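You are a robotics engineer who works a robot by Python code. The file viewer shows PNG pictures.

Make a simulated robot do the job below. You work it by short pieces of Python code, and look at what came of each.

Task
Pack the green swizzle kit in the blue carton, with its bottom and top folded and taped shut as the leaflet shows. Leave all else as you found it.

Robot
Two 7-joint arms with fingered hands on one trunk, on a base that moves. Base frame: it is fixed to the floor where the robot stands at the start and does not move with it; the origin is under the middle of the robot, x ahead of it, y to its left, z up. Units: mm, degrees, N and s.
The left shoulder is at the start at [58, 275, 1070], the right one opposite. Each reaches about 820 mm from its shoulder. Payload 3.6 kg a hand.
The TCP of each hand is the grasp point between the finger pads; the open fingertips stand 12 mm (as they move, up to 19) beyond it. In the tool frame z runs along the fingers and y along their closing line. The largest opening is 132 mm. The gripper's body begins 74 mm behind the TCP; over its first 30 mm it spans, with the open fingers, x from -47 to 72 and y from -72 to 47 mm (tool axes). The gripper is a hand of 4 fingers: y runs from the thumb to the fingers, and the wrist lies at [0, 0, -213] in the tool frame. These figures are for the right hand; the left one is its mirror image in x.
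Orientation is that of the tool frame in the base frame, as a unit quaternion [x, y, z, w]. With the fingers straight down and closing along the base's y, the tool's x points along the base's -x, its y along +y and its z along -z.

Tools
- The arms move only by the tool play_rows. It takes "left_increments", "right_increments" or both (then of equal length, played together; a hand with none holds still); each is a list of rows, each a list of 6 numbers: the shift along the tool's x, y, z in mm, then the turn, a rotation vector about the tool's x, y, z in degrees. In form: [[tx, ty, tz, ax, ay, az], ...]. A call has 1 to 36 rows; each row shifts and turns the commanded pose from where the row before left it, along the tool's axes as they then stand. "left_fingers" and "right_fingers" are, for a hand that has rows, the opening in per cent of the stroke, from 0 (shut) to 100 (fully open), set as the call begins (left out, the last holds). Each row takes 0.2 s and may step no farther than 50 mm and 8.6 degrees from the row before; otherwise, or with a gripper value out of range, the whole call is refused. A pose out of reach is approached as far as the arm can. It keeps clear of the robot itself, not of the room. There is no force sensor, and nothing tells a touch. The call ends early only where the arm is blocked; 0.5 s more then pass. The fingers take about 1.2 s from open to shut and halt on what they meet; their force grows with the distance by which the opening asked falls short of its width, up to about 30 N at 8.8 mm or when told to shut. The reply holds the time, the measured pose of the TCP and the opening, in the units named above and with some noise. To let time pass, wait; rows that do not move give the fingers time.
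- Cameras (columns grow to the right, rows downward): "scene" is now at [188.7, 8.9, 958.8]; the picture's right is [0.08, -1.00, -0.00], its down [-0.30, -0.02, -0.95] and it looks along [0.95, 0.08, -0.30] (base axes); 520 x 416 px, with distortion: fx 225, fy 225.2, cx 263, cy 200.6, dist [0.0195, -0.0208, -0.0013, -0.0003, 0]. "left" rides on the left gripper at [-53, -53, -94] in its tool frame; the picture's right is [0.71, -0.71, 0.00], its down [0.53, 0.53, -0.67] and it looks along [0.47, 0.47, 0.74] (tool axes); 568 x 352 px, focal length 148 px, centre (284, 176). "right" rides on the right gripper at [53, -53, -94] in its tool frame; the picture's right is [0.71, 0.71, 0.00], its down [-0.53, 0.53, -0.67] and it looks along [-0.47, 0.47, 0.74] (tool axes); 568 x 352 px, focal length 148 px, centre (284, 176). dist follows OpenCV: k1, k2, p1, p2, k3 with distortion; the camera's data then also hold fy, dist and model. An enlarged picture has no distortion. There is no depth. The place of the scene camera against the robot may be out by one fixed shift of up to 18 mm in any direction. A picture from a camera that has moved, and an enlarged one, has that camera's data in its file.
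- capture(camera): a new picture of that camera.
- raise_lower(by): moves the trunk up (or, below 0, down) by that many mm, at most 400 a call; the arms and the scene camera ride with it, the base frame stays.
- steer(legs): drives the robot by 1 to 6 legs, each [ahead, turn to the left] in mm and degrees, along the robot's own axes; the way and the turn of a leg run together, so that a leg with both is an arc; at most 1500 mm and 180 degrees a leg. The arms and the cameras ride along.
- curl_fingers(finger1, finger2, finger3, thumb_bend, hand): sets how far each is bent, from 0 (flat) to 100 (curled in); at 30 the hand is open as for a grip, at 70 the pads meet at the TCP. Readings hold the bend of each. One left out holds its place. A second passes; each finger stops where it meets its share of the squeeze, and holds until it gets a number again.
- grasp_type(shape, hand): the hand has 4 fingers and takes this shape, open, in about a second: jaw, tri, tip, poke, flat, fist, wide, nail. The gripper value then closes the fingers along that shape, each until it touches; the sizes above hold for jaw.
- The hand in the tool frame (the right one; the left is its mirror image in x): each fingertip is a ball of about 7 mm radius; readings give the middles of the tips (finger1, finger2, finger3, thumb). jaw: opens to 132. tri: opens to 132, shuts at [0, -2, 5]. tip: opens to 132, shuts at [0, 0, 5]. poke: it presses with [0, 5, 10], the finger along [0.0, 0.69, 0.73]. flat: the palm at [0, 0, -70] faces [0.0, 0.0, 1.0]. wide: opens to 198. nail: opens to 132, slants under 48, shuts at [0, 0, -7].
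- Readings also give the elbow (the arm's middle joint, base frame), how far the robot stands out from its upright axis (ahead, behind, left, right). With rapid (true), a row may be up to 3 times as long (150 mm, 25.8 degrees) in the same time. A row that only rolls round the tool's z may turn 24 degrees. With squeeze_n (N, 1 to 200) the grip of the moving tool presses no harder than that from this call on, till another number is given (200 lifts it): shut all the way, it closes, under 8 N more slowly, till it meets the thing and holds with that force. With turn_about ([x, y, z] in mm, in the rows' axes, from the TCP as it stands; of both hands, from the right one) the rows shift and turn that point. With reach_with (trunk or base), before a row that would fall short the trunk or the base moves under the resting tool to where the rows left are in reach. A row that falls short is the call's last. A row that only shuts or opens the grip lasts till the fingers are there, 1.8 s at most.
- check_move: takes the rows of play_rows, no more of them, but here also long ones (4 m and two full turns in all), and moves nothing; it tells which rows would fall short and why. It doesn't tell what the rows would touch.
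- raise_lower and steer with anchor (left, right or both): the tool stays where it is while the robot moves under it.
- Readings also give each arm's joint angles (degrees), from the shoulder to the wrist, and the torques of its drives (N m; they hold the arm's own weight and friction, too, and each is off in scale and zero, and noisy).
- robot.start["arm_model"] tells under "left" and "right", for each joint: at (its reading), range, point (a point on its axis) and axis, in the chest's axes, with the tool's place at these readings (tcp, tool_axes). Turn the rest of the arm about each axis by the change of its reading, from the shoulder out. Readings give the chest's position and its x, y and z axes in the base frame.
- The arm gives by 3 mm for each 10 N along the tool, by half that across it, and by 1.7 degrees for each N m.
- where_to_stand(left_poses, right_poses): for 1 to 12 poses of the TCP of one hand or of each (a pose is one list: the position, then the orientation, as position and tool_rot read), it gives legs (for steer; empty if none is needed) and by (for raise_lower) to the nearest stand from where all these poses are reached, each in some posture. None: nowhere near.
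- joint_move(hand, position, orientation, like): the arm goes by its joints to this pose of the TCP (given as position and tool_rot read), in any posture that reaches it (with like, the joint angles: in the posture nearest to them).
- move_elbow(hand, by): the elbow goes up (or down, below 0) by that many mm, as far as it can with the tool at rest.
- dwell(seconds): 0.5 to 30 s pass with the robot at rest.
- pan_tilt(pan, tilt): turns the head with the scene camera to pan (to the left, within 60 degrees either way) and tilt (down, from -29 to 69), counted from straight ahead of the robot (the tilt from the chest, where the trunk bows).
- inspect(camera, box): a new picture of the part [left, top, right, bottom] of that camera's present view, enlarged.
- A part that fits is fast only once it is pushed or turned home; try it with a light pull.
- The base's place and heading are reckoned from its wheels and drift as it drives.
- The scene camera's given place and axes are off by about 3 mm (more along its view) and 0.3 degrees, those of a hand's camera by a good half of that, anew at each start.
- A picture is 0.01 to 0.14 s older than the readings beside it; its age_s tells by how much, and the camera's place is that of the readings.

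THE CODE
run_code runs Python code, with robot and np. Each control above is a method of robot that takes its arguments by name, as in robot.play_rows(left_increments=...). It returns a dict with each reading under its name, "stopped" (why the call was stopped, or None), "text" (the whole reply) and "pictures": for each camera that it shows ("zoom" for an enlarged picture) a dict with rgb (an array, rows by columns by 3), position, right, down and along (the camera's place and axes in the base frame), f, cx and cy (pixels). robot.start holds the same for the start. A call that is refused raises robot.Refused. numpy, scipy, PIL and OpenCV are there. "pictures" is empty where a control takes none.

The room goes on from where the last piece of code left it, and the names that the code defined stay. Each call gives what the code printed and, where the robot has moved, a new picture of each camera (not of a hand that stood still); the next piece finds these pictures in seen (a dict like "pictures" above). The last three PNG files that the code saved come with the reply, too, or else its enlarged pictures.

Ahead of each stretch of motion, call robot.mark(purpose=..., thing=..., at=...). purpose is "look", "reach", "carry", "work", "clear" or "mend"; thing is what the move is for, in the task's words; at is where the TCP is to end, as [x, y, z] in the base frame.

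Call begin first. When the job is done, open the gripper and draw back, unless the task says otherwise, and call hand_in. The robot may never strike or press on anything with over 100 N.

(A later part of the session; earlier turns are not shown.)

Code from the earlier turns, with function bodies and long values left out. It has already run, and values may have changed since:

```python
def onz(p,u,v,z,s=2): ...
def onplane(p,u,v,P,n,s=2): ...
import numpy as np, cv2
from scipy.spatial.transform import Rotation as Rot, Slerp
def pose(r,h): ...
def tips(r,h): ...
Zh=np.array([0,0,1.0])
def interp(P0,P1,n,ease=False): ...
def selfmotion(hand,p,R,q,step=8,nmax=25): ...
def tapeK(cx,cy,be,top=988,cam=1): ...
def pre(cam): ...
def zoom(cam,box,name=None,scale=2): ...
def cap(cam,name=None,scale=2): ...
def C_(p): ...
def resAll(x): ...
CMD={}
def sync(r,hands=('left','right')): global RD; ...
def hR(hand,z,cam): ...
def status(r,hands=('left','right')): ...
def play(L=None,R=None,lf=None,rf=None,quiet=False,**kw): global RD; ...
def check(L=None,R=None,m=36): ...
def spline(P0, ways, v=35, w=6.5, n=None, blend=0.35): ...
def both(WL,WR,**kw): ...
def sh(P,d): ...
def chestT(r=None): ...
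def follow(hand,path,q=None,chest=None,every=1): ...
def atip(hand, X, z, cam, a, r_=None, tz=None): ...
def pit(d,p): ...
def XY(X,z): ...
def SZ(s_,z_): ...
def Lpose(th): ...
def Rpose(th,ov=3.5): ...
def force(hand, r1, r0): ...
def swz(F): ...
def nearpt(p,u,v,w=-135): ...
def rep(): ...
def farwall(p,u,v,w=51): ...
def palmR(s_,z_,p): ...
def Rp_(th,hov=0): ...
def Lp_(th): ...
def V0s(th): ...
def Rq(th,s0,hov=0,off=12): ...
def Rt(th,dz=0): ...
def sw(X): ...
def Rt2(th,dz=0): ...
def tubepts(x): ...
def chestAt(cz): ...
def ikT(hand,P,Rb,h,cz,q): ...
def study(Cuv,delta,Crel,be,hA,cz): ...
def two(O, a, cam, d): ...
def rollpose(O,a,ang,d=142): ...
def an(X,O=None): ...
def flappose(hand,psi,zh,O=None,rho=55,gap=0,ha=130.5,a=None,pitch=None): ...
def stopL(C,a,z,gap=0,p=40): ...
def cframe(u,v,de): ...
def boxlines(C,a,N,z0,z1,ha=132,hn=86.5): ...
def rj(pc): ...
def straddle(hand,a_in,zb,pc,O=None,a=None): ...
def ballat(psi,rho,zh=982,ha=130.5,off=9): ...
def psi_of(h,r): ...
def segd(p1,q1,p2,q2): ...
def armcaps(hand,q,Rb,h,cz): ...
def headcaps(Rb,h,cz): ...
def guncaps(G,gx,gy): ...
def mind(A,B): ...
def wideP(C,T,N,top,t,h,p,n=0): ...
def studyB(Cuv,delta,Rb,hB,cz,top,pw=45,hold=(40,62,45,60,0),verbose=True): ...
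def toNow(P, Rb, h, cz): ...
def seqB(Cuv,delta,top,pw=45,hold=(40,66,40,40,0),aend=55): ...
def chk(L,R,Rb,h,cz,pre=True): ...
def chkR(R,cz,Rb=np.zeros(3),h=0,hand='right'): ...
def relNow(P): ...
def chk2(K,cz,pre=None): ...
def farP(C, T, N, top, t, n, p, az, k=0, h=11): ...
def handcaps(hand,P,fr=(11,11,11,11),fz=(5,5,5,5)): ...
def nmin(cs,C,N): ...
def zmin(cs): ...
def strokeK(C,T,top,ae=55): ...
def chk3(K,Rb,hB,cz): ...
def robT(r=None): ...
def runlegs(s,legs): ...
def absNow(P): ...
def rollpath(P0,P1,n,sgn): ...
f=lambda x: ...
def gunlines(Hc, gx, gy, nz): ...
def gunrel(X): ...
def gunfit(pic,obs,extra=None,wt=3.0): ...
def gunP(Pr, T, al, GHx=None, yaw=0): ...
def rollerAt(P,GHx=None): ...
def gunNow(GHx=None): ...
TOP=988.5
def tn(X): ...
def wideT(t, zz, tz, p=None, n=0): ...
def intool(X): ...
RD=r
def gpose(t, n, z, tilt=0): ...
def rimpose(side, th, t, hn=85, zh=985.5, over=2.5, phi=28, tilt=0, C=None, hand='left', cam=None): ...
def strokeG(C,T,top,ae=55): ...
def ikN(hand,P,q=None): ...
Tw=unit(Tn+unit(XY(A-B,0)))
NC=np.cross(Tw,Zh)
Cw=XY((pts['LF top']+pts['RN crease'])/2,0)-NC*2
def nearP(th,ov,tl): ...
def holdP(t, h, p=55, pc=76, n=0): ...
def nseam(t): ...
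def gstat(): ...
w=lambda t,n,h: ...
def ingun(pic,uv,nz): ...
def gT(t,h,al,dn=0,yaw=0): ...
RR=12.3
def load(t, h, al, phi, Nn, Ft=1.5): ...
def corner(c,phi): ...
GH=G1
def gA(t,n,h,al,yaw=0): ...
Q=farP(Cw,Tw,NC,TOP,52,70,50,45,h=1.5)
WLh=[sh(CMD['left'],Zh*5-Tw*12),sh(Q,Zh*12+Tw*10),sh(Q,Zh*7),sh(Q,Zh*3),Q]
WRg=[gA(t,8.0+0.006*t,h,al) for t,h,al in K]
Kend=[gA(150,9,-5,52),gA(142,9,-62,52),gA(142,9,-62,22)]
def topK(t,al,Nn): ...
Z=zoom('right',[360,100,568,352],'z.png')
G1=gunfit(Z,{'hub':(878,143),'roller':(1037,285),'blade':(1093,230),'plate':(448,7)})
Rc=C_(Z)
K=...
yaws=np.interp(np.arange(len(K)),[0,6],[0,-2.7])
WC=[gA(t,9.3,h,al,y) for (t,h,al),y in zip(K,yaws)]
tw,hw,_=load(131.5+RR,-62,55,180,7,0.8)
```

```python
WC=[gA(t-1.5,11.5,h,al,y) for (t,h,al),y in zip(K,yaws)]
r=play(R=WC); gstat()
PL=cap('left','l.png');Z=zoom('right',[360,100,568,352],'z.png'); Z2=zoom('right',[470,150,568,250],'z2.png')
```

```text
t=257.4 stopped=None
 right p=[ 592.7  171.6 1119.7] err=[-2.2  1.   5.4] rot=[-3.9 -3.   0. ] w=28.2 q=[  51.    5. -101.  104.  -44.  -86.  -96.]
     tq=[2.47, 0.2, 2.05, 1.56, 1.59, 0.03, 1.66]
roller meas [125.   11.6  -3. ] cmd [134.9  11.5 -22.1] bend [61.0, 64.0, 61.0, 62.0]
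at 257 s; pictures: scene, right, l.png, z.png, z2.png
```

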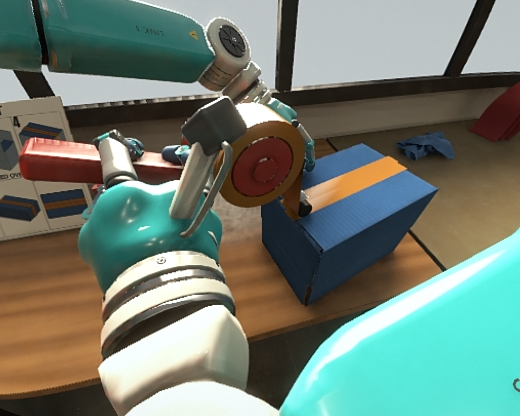

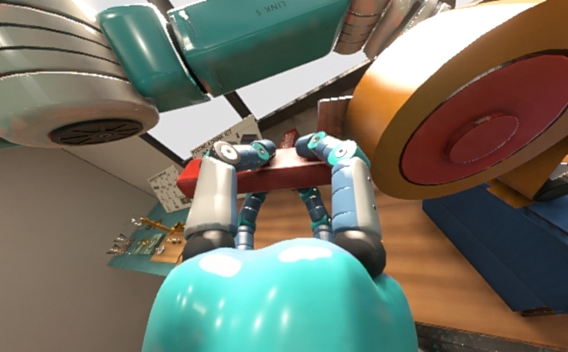

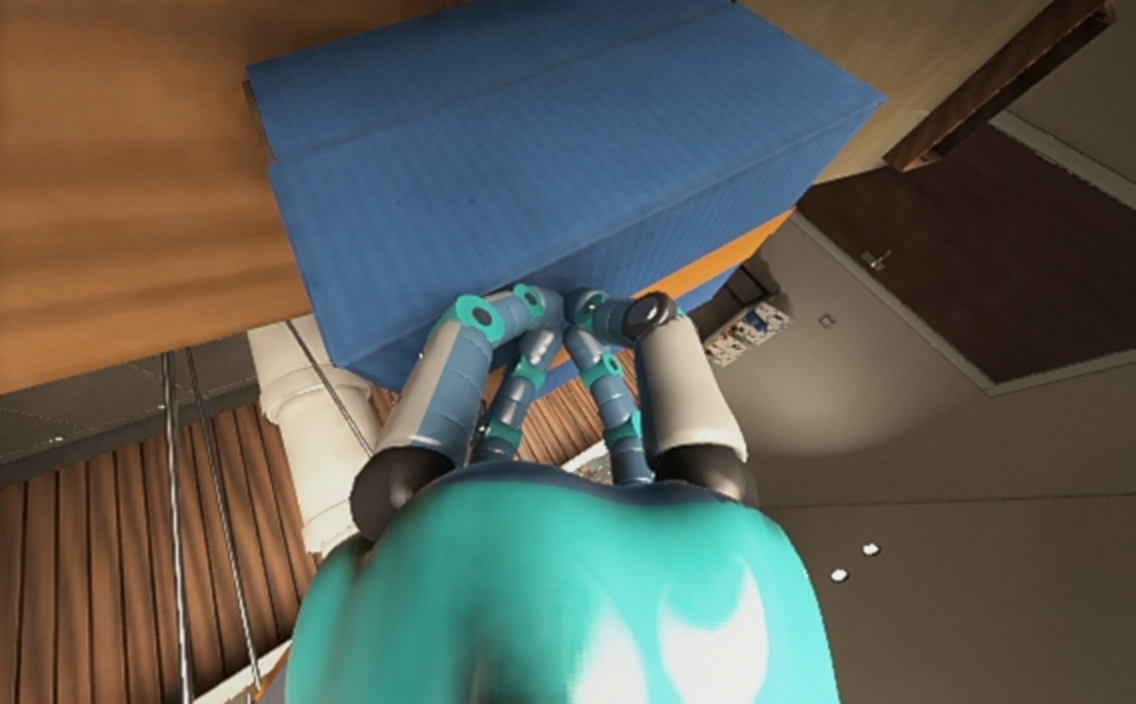

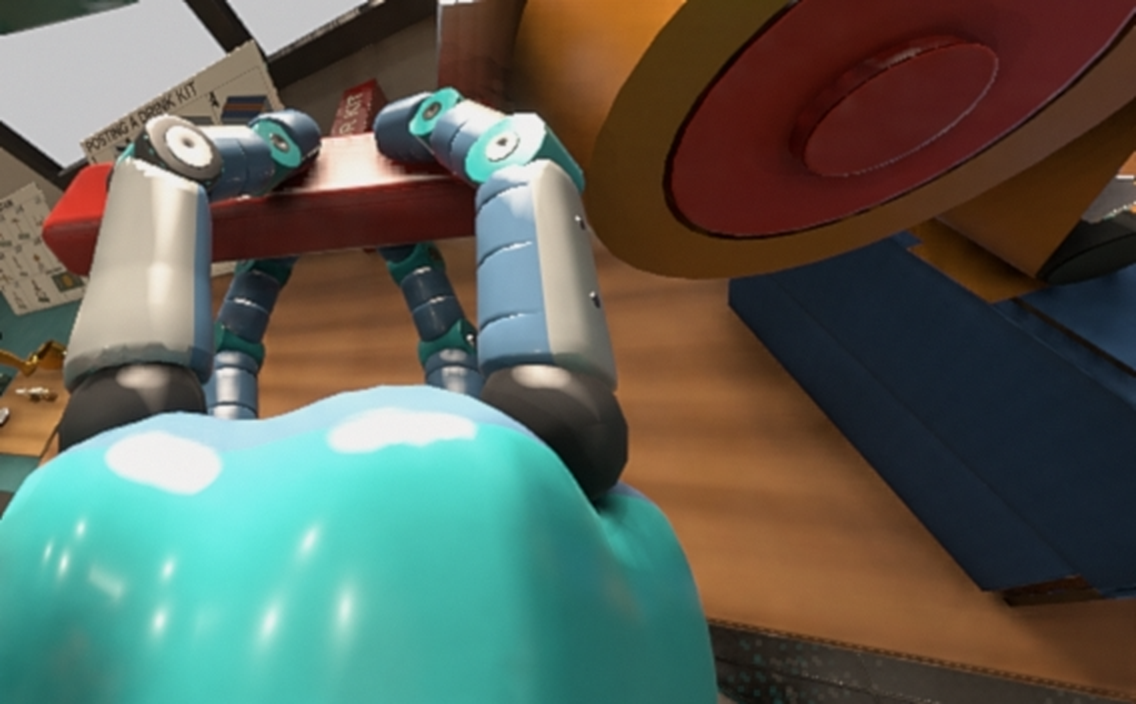

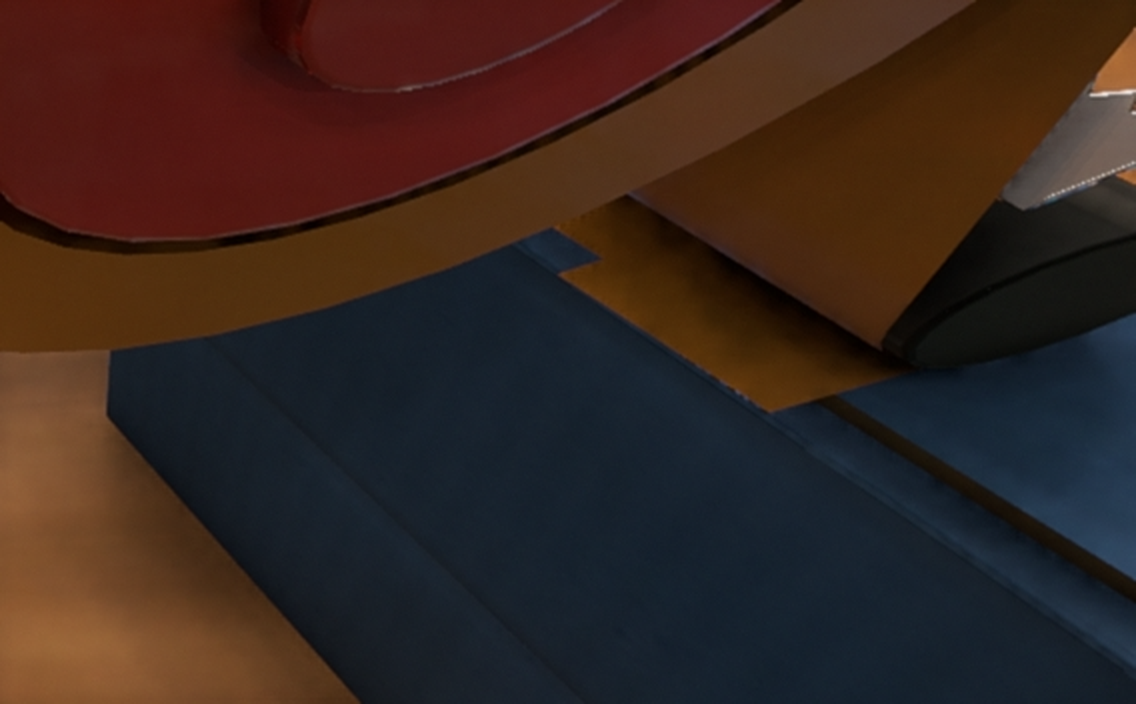

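```python
Z=zoom('right',[380,40,568,260],'z.png')
G1=gunfit(Z2,{'hub':(485,-75)}) if False else None
```

```text
at 257 s; pictures: z.png
```

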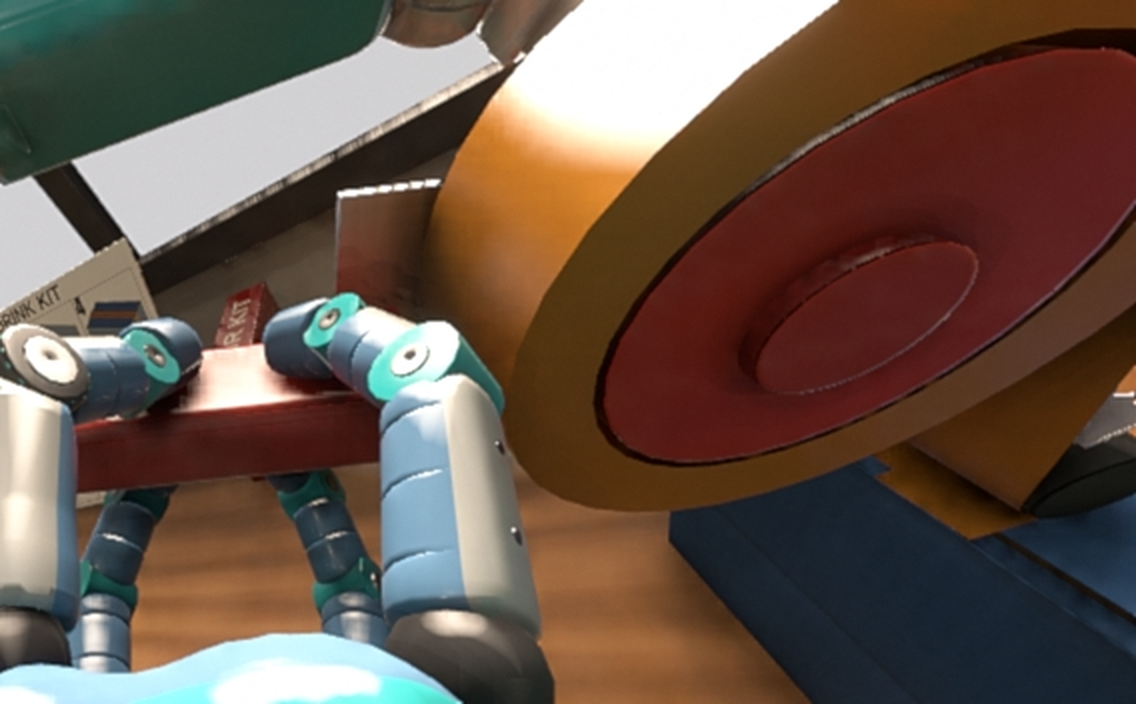

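```python
G1=gunfit(Z,{'hub':(866,316),'roller':(1098,486),'plate':(338,193)}); a=tn(rollerAt(pose(RD,'right'),G1)); print(a)
def lean(P,GHx=None):
    g=-(P[1]@(GH if GHx is None else GHx)[1])[:,0]; return np.degrees(np.arctan2(g@Tw,g[2]))
print('lean',lean(pose(RD,'right'),G1))
def blend(Ga,Gb,s): return (Ga[0]*(1-s)+Gb[0]*s,Ga[1]@Rot.from_rotvec(Rot.from_matrix(Ga[1].T@Gb[1]).as_rotvec()*s).as_matrix())
GH=blend(GH,G1,0.55); print('cmd in new fit',tn(rollerAt(CMD['right'])),lean(CMD['right']))
W=interp(CMD['right'],gA(131,12,7.5,55,-2),4)
r=play(R=W); gstat()
Z=zoom('right',[380,40,568,260],'z.png')
```

```text
rot about gx,gy,nz [0.4 2.3 5.7] shift [-1.6  1.6 -0.2] res [-0.6  0.5  0.4 -1.   2.1  1.7]
[114.7   8.3  12.7]
lean 64.76766424194147
cmd in new fit [128.3   9.7 -14.1] 57.70559924475831
t=258.7 stopped=None
 right p=[ 593.9  165.8 1142.4] err=[-2.1 -0.7 -1.1] rot=[-1.4 -1.  -0. ] w=28.5 q=[ 52.   7. -98. 109. -42. -85. -95.]
     tq=[6.17, -2.86, 3.98, 3.49, -0.09, 0.19, 0.63]
roller meas [127.3  10.   11. ] cmd [131.   12.    7.5] bend [62.0, 63.0, 62.0, 62.0]
at 259 s; pictures: scene, right, z.png
```

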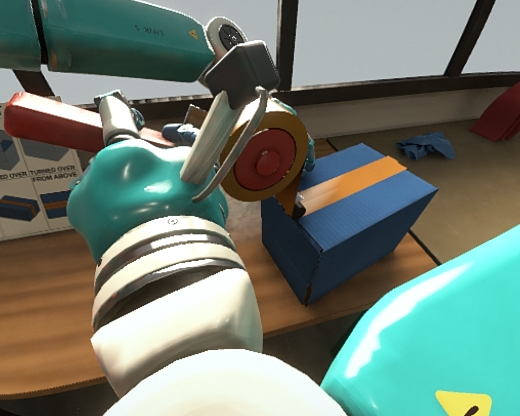

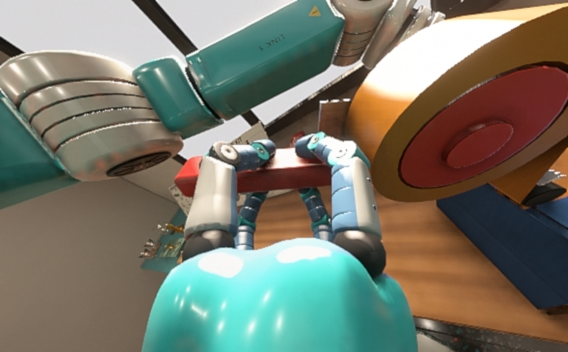

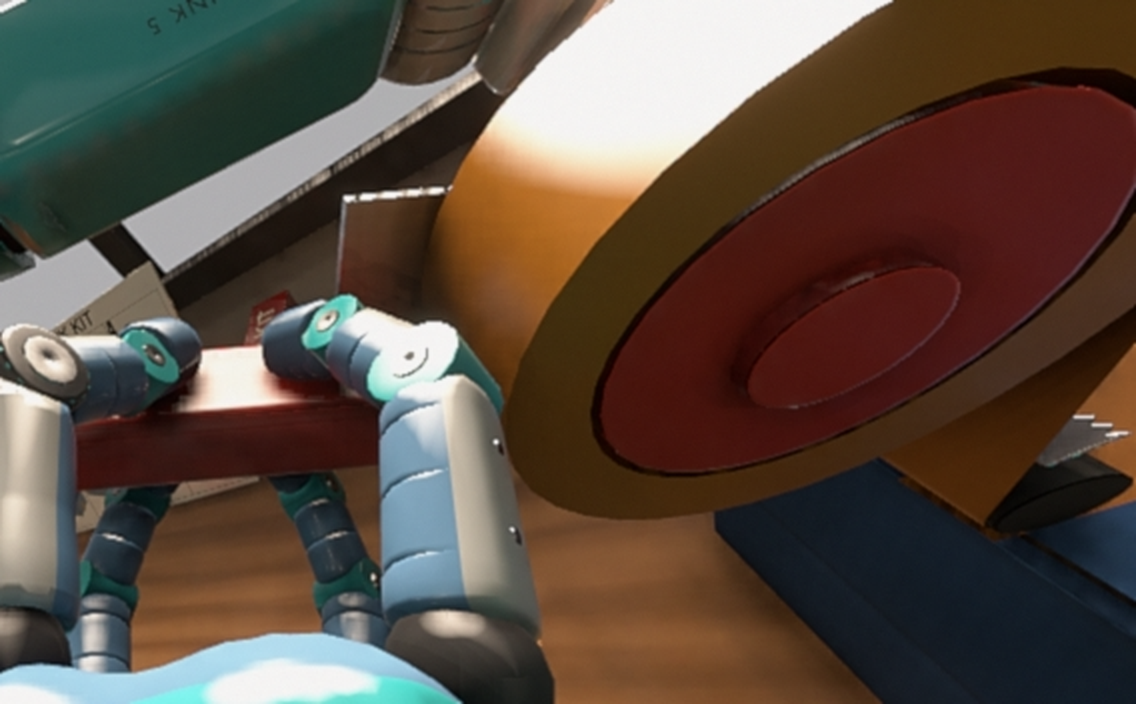

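```python
W=[gA(t,12.5,h,al,y) for t,h,al,y in [(138,6,55,-2.3),(143.5,0,55,-2.7),(144.5,-7,55,-2.7),(140,-7,55.5,-2.7),(135.5,-5,56,-2.7)]]
r=play(R=W); gstat()
Z=zoom('right',[380,40,568,260],'z.png'); ZC=zoom('scene',[240,140,400,290],'z2.png')
```

```text
t=260.2 stopped=None
 right p=[ 592.1  175.4 1128.7] err=[-2.5  1.7  0.4] rot=[0.9 0.2 0.1] w=28.4 q=[ 50.   5. -99. 106. -44. -85. -92.]
     tq=[8.55, -1.19, 5.33, 2.9, -1.12, -0.41, -0.42]
roller meas [140.3  12.4  -6.9] cmd [135.5  12.5  -5. ] bend [63.0, 62.0, 62.0, 62.0]
at 260 s; pictures: scene, right, z.png, z2.png
```

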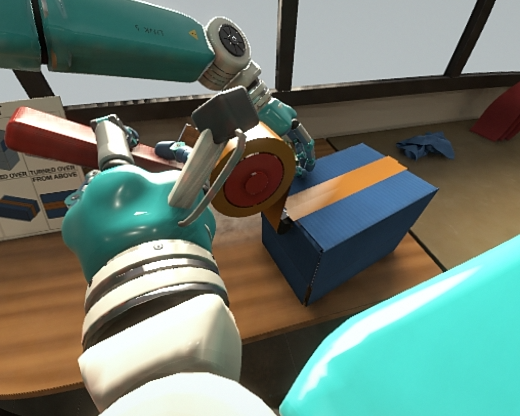

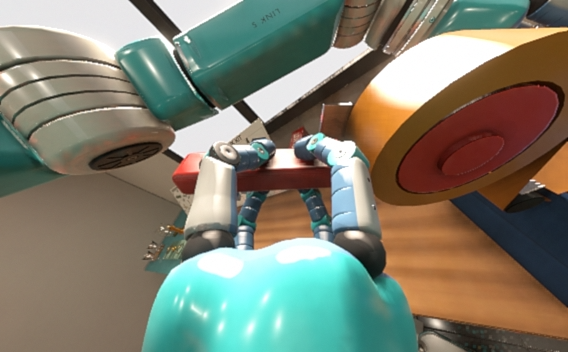

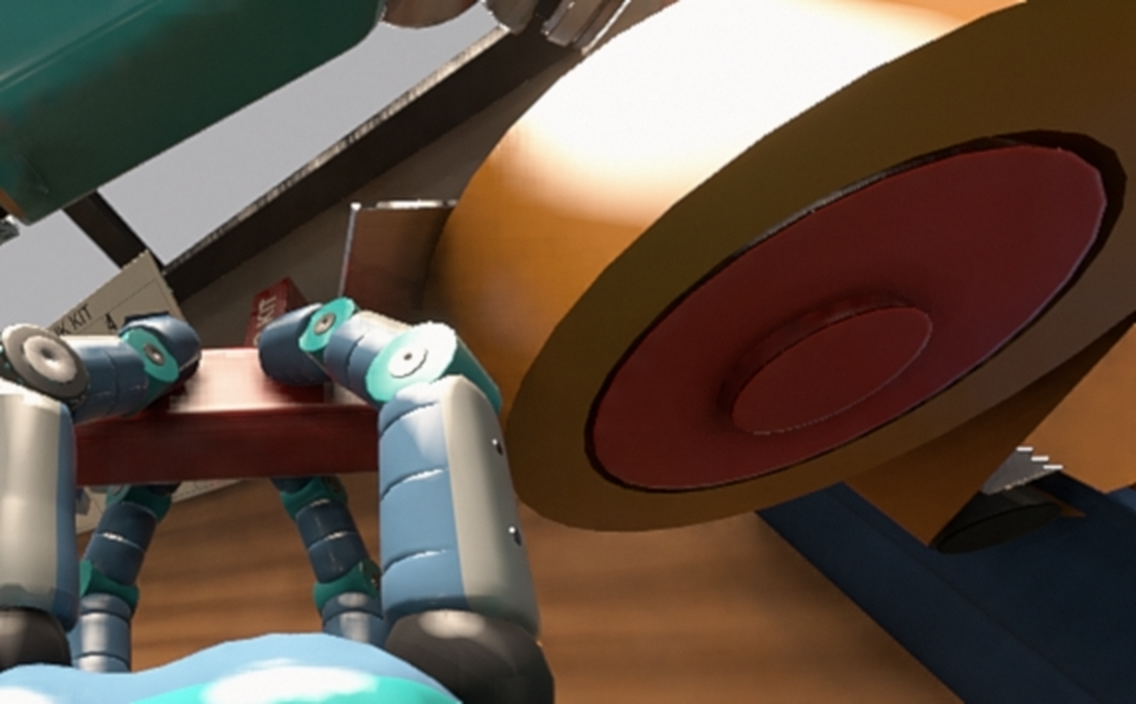

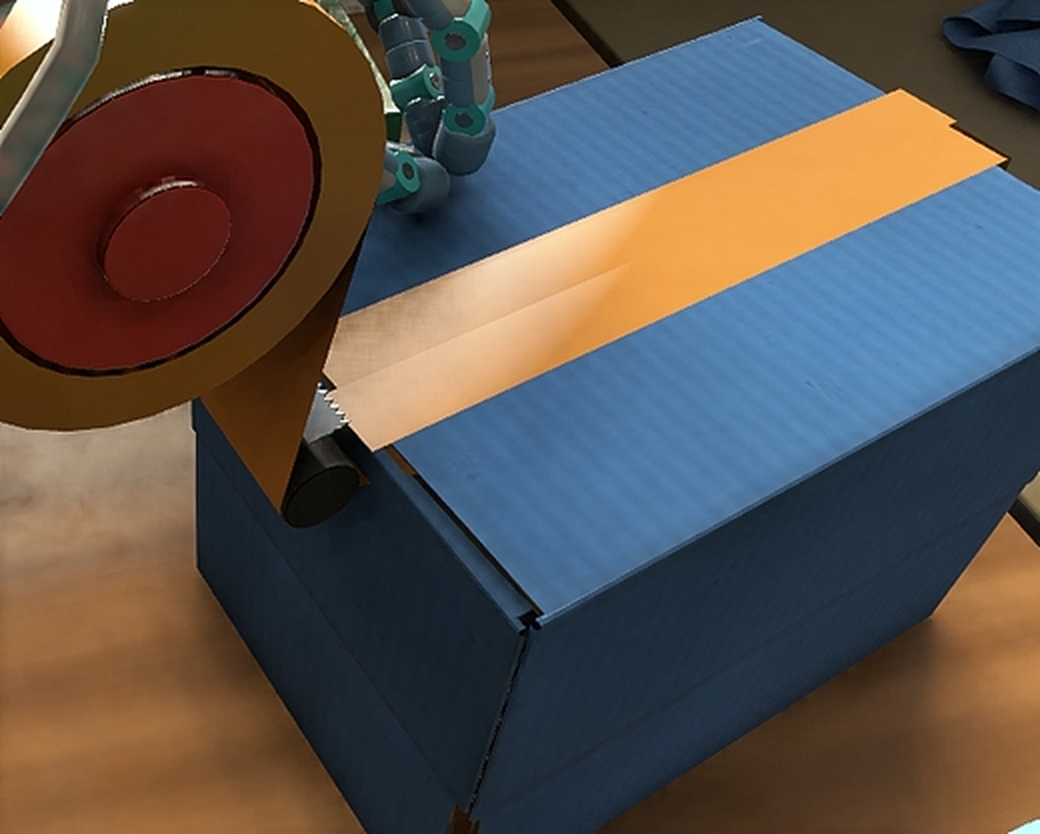

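```python
G1=gunfit(Z,{'hub':(833,370),'roller':(1005,525),'blade':(1063,467),'plate':(354,206)}); a=tn(rollerAt(pose(RD,'right'),G1)); print(a,lean(pose(RD,'right'),G1))
Zc=C_(ZC)
print('piece',tn(onplane(Zc,369,485,Cw+Tw*132,Tw)),'roller face',tn(onplane(Zc,320,494,Cw-NC*16,NC)),'top end',tn(onz(Zc,372,450,TOP+.5)))
Z2=zoom('scene',[270,200,310,240],'z2.png')
```

```text
rot about gx,gy,nz [2.  2.4 1.2] shift [ 0.9  1.4 -0.2] res [-0.3  0.2 -1.5  0.7  1.5 -0.9 -0.8  1.3]
[144.7  12.6 -14.3] 52.90314139211119
piece [132.  -12.9 -23.8] roller face [151.8 -16.  -12.3] top end [137.9 -18.6   0.5]
at 260 s; pictures: z2.png
```

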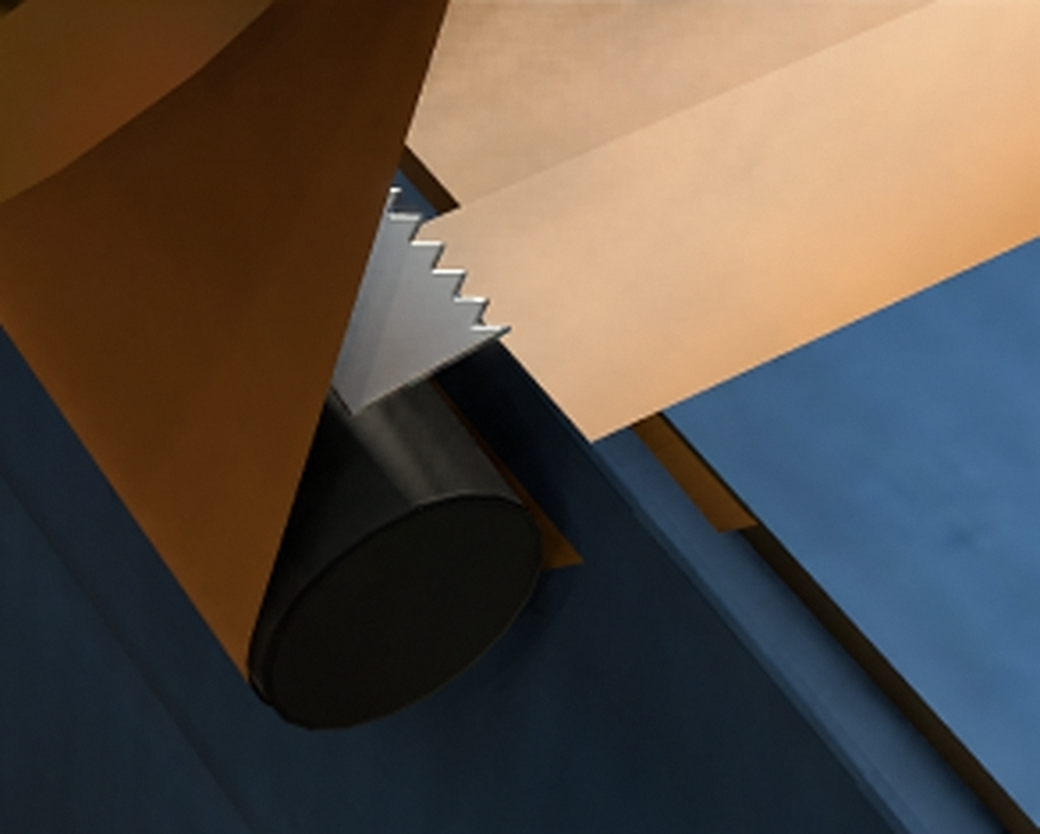

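```python
W=[gA(134.5,12.5,h,56,-2.7) for h in (0,4.5)]
r=play(R=W); gstat()
Z2=zoom('scene',[270,195,310,235],'z2.png')
```

```text
t=261.1 stopped=None
 right p=[ 594.2  173.6 1138. ] err=[-0.9  0.7  0.2] rot=[0.9 0.2 0.1] w=28.4 q=[ 51.   6. -98. 107. -43. -85. -93.]
     tq=[9.23, -2.66, 4.81, 2.61, -1.2, -0.39, -0.48]
roller meas [137.7  13.3   2.4] cmd [134.5  12.5   4.5] bend [63.0, 62.0, 62.0, 62.0]
at 261 s; pictures: scene, right, z2.png
```

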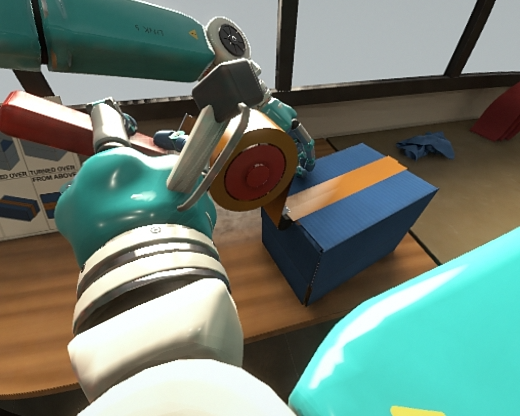

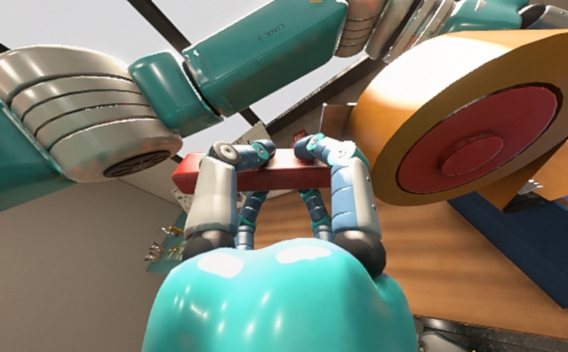

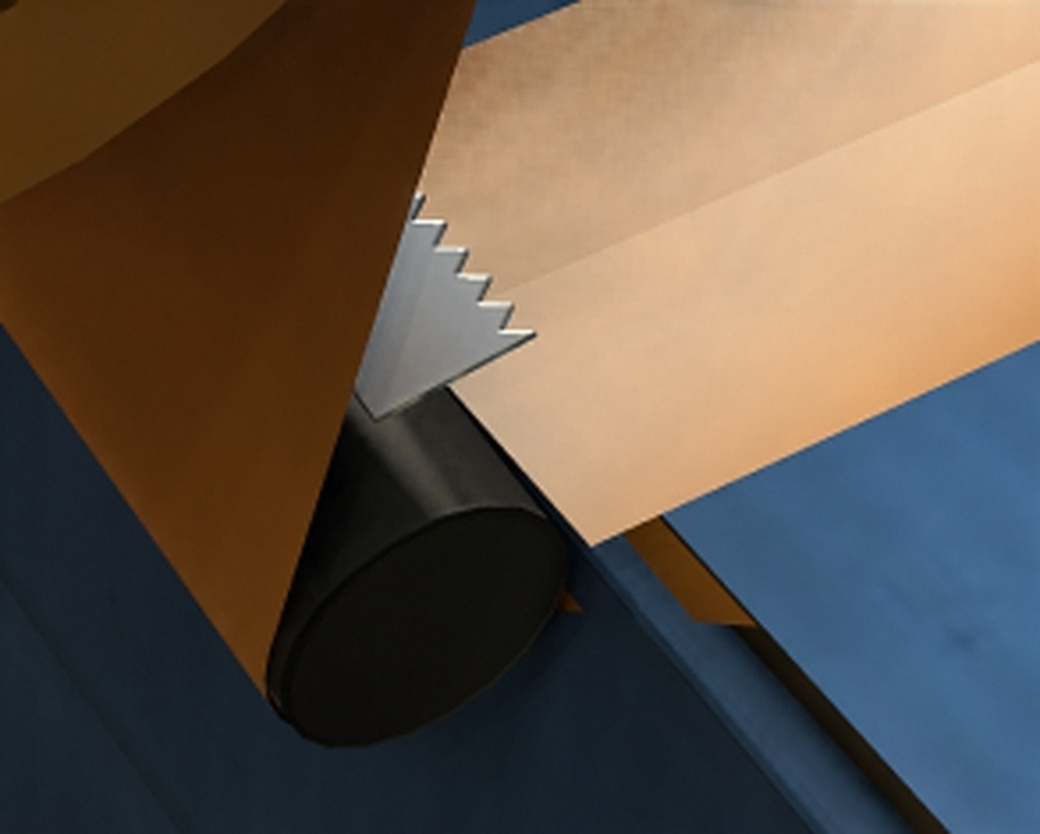

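```python
Zc=C_(Z2)
e=tn(onz(Zc,640,620,983)); print('edge',e)
print('piece',tn(onplane(Zc,582,610,Cw+Tw*e[0],Tw)).round(1),'roller',tn(onplane(Zc,423,627,Cw+Tw*(e[0]+12.3),Tw)).round(1),'top end',tn(onz(Zc,591,546,TOP+.3)).round(1))
for uv in [(622,530),(662,516),(690,622),(755,626)]: print(uv,tn(onz(Zc,*uv,984)).round(1),tn(onz(Zc,*uv,988)).round(1))
Z=zoom('right',[480,160,568,240],'z.png')
```

```text
edge [135.7 -22.7  -5.5]
piece [135.7 -16.4 -10.8] roller [148.  -13.6  -8.4] top end [138.  -19.    0.3]
(622, 530) [132.4 -15.8  -4.5] [134.8 -18.4  -0.5]
(662, 516) [129.  -16.1  -4.5] [131.5 -18.8  -0.5]
(690, 622) [133.3 -25.2  -4.5] [135.6 -27.7  -0.5]
(755, 626) [129.5 -27.9  -4.5] [131.9 -30.3  -0.5]
at 261 s; pictures: z.png
```

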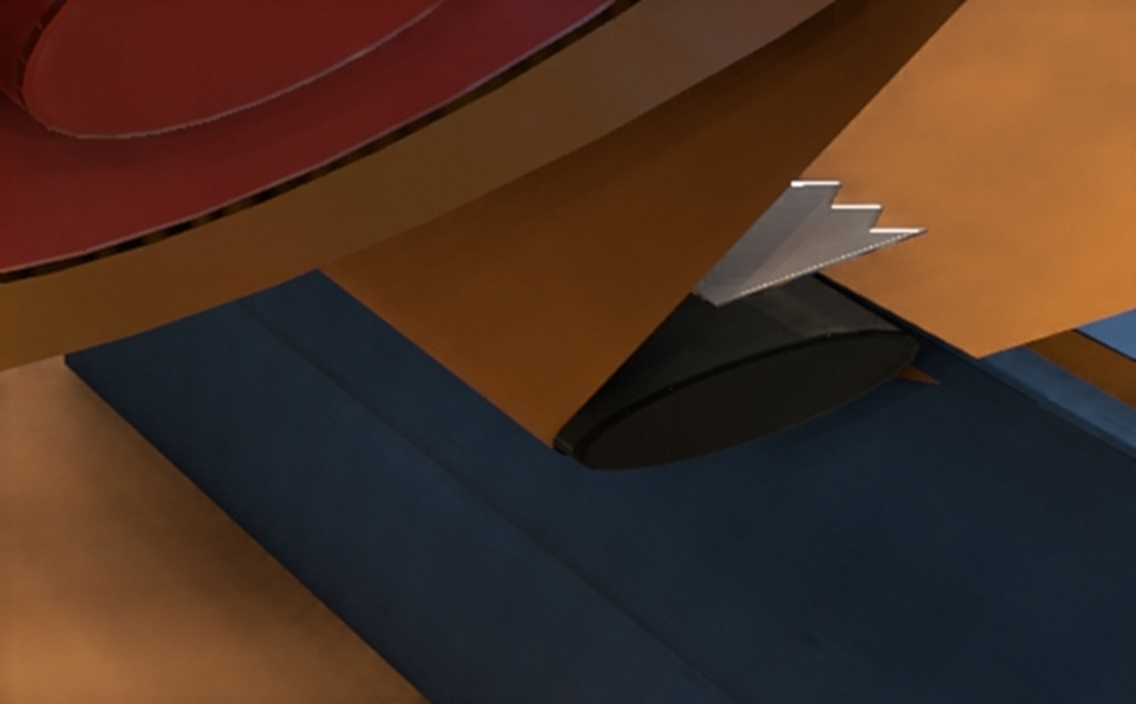

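```python
W=[gA(t,12.5,h,al,-2.7) for t,h,al in [(131.5,6,57),(128.5,8,58)]]
check(R=W+[gA(128.5,12.5,-48,58,-2.7)])
r=play(R=W); gstat()
Z2=zoom('scene',[270,195,310,235],'z2.png'); Z=zoom('right',[380,40,568,260],'z.png')
```

```text
every row is in reach (3 rows)
t=262.0 stopped=None
 right p=[ 592.6  174.9 1135.1] err=[-3.2  2.8 -0.5] rot=[1.2 0.7 0.3] w=28.4 q=[ 51.   5. -98. 107. -43. -85. -94.]
     tq=[8.79, 1.31, 5.29, 1.48, -1.12, -0.87, -0.73]
roller meas [135.9  12.1   3.6] cmd [128.5  12.5   8. ] bend [63.0, 62.0, 62.0, 62.0]
at 262 s; pictures: scene, z2.png, z.png
```

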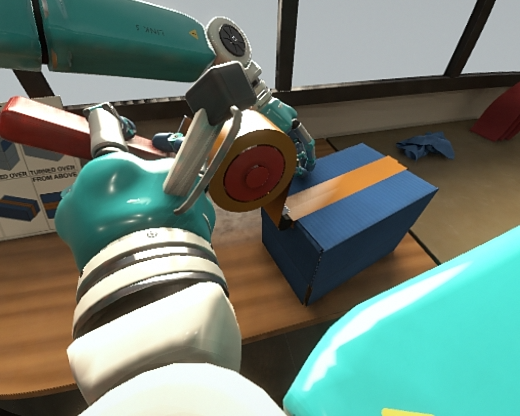

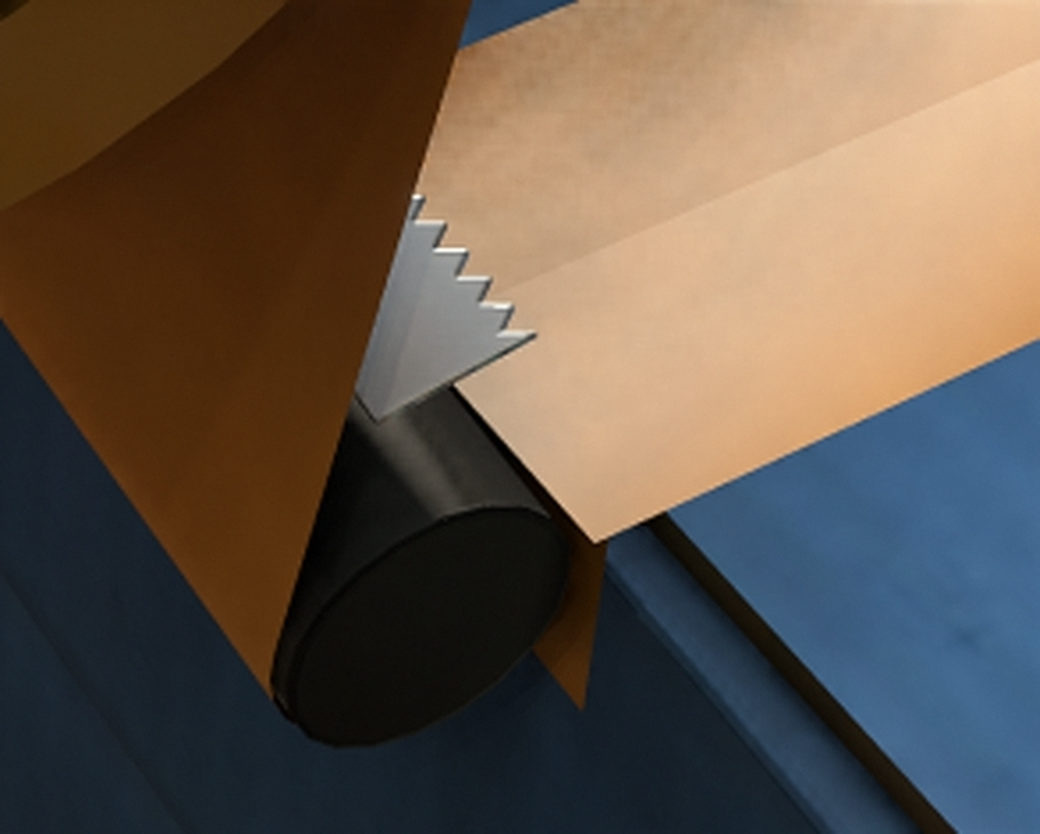

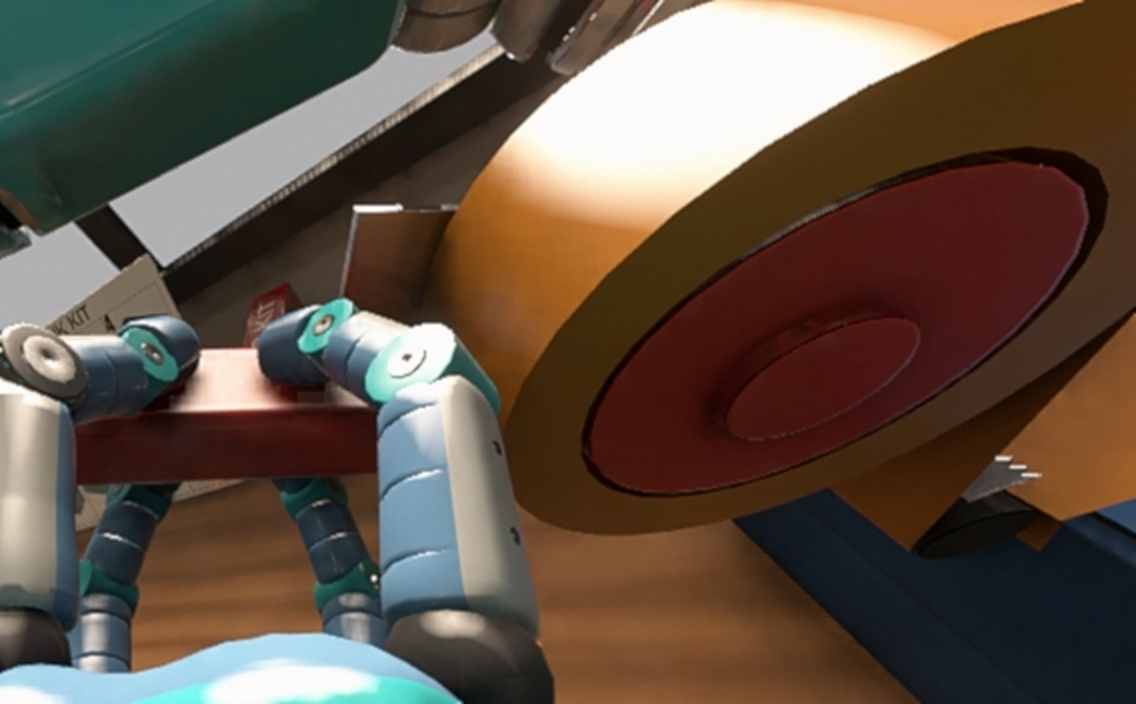

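```python
W=[gA(127.5,12.5,h,58,-2.7) for h in (0,-9,-18,-27,-35,-41)]
r=play(R=W); gstat()
ZC=zoom('scene',[245,170,345,280],'z2.png'); Z=zoom('right',[380,40,568,260],'z.png')
```

```text
t=263.7 stopped=None
 right p=[ 590.3  179.3 1096.7] err=[-6.   8.  10.1] rot=[-3.2 -3.6  0.5] w=28.4 q=[  50.    4. -103.   99.  -47.  -84.  -93.]
     tq=[1.9, 12.57, 2.56, -3.51, 2.96, -1.63, 1.45]
roller meas [126.9  16.3 -17.6] cmd [127.5  12.5 -41. ] bend [61.0, 63.0, 61.0, 62.0]
at 264 s; pictures: scene, right, z2.png, z.png
```

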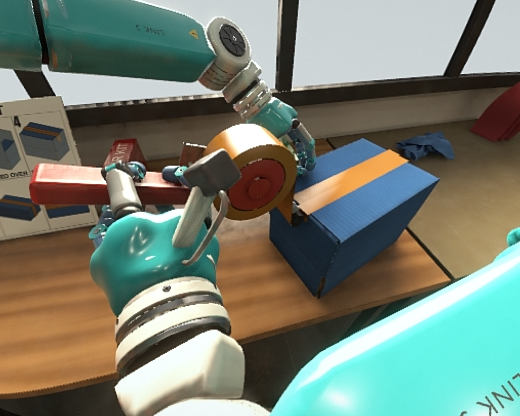

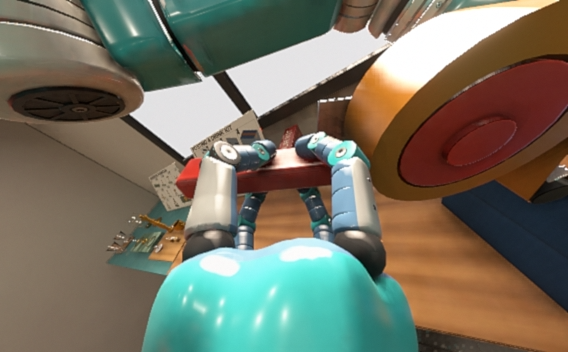

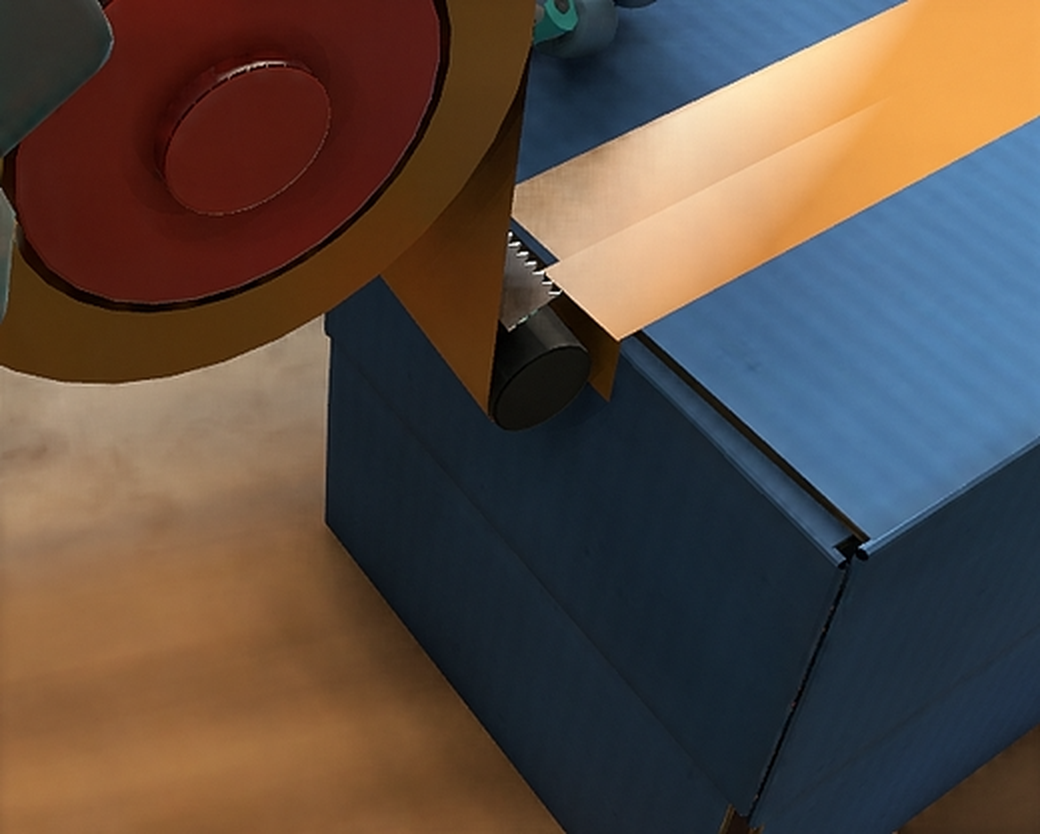

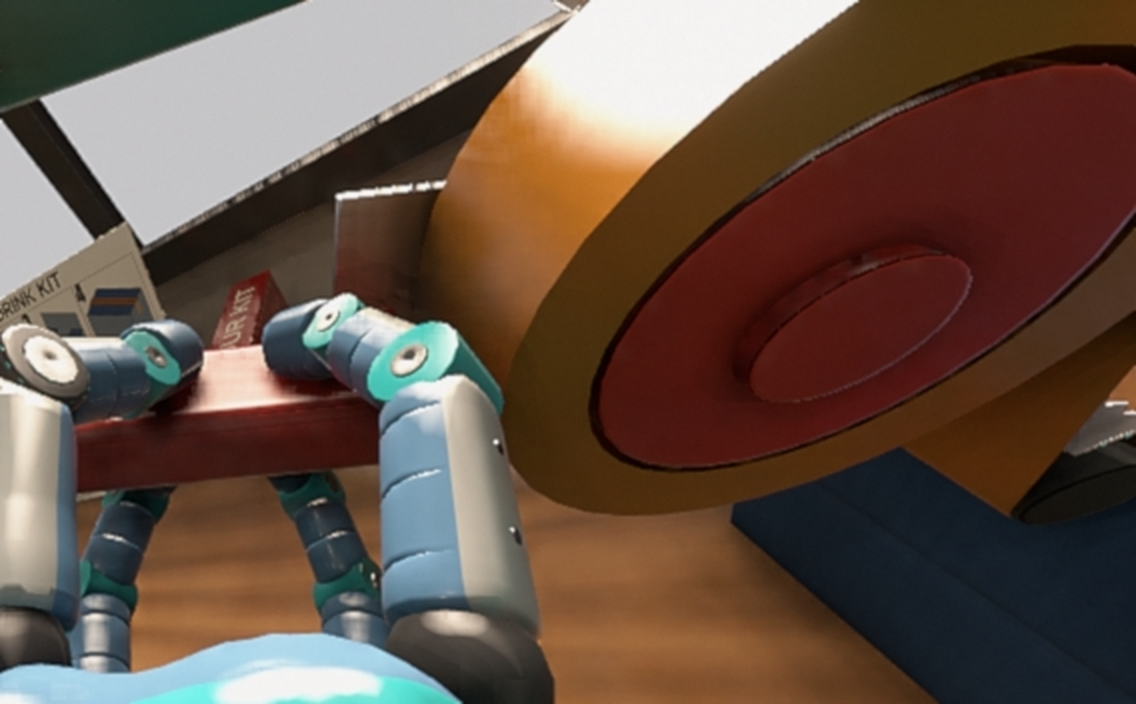

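```python
G1=gunfit(Z,{'hub':(862,326),'roller':(1088,494),'plate':(337,196)}); a=tn(rollerAt(pose(RD,'right'),G1)); print(a,lean(pose(RD,'right'),G1))
print(np.array([tn(x) for x in tips(RD,'left')]).round(1),RD['left_joint torques'],pose(RD,'left')[0]-CMD['left'][0])
Z2=zoom('scene',[278,190,318,230],'z2.png'); PL=cap('left','l.png'); S=cap('scene','s.png')
```

```text
rot about gx,gy,nz [0.7 2.1 5.4] shift [-1.   1.7 -0.1] res [-0.7  0.5  0.4 -0.9  1.6  1.4]
[122.6  14.2 -11.7] 64.42176777941259
[[57.5 73.6  7.6]
 [60.9 61.3 12.3]
 [50.  62.3 19.7]
 [46.6 74.7 14.8]] [9.17, 4.06, -1.09, -0.2, -1.07, 1.03, 0.01] [-2.6  0.6  7.2]
at 264 s; pictures: z2.png, l.png, s.png
```

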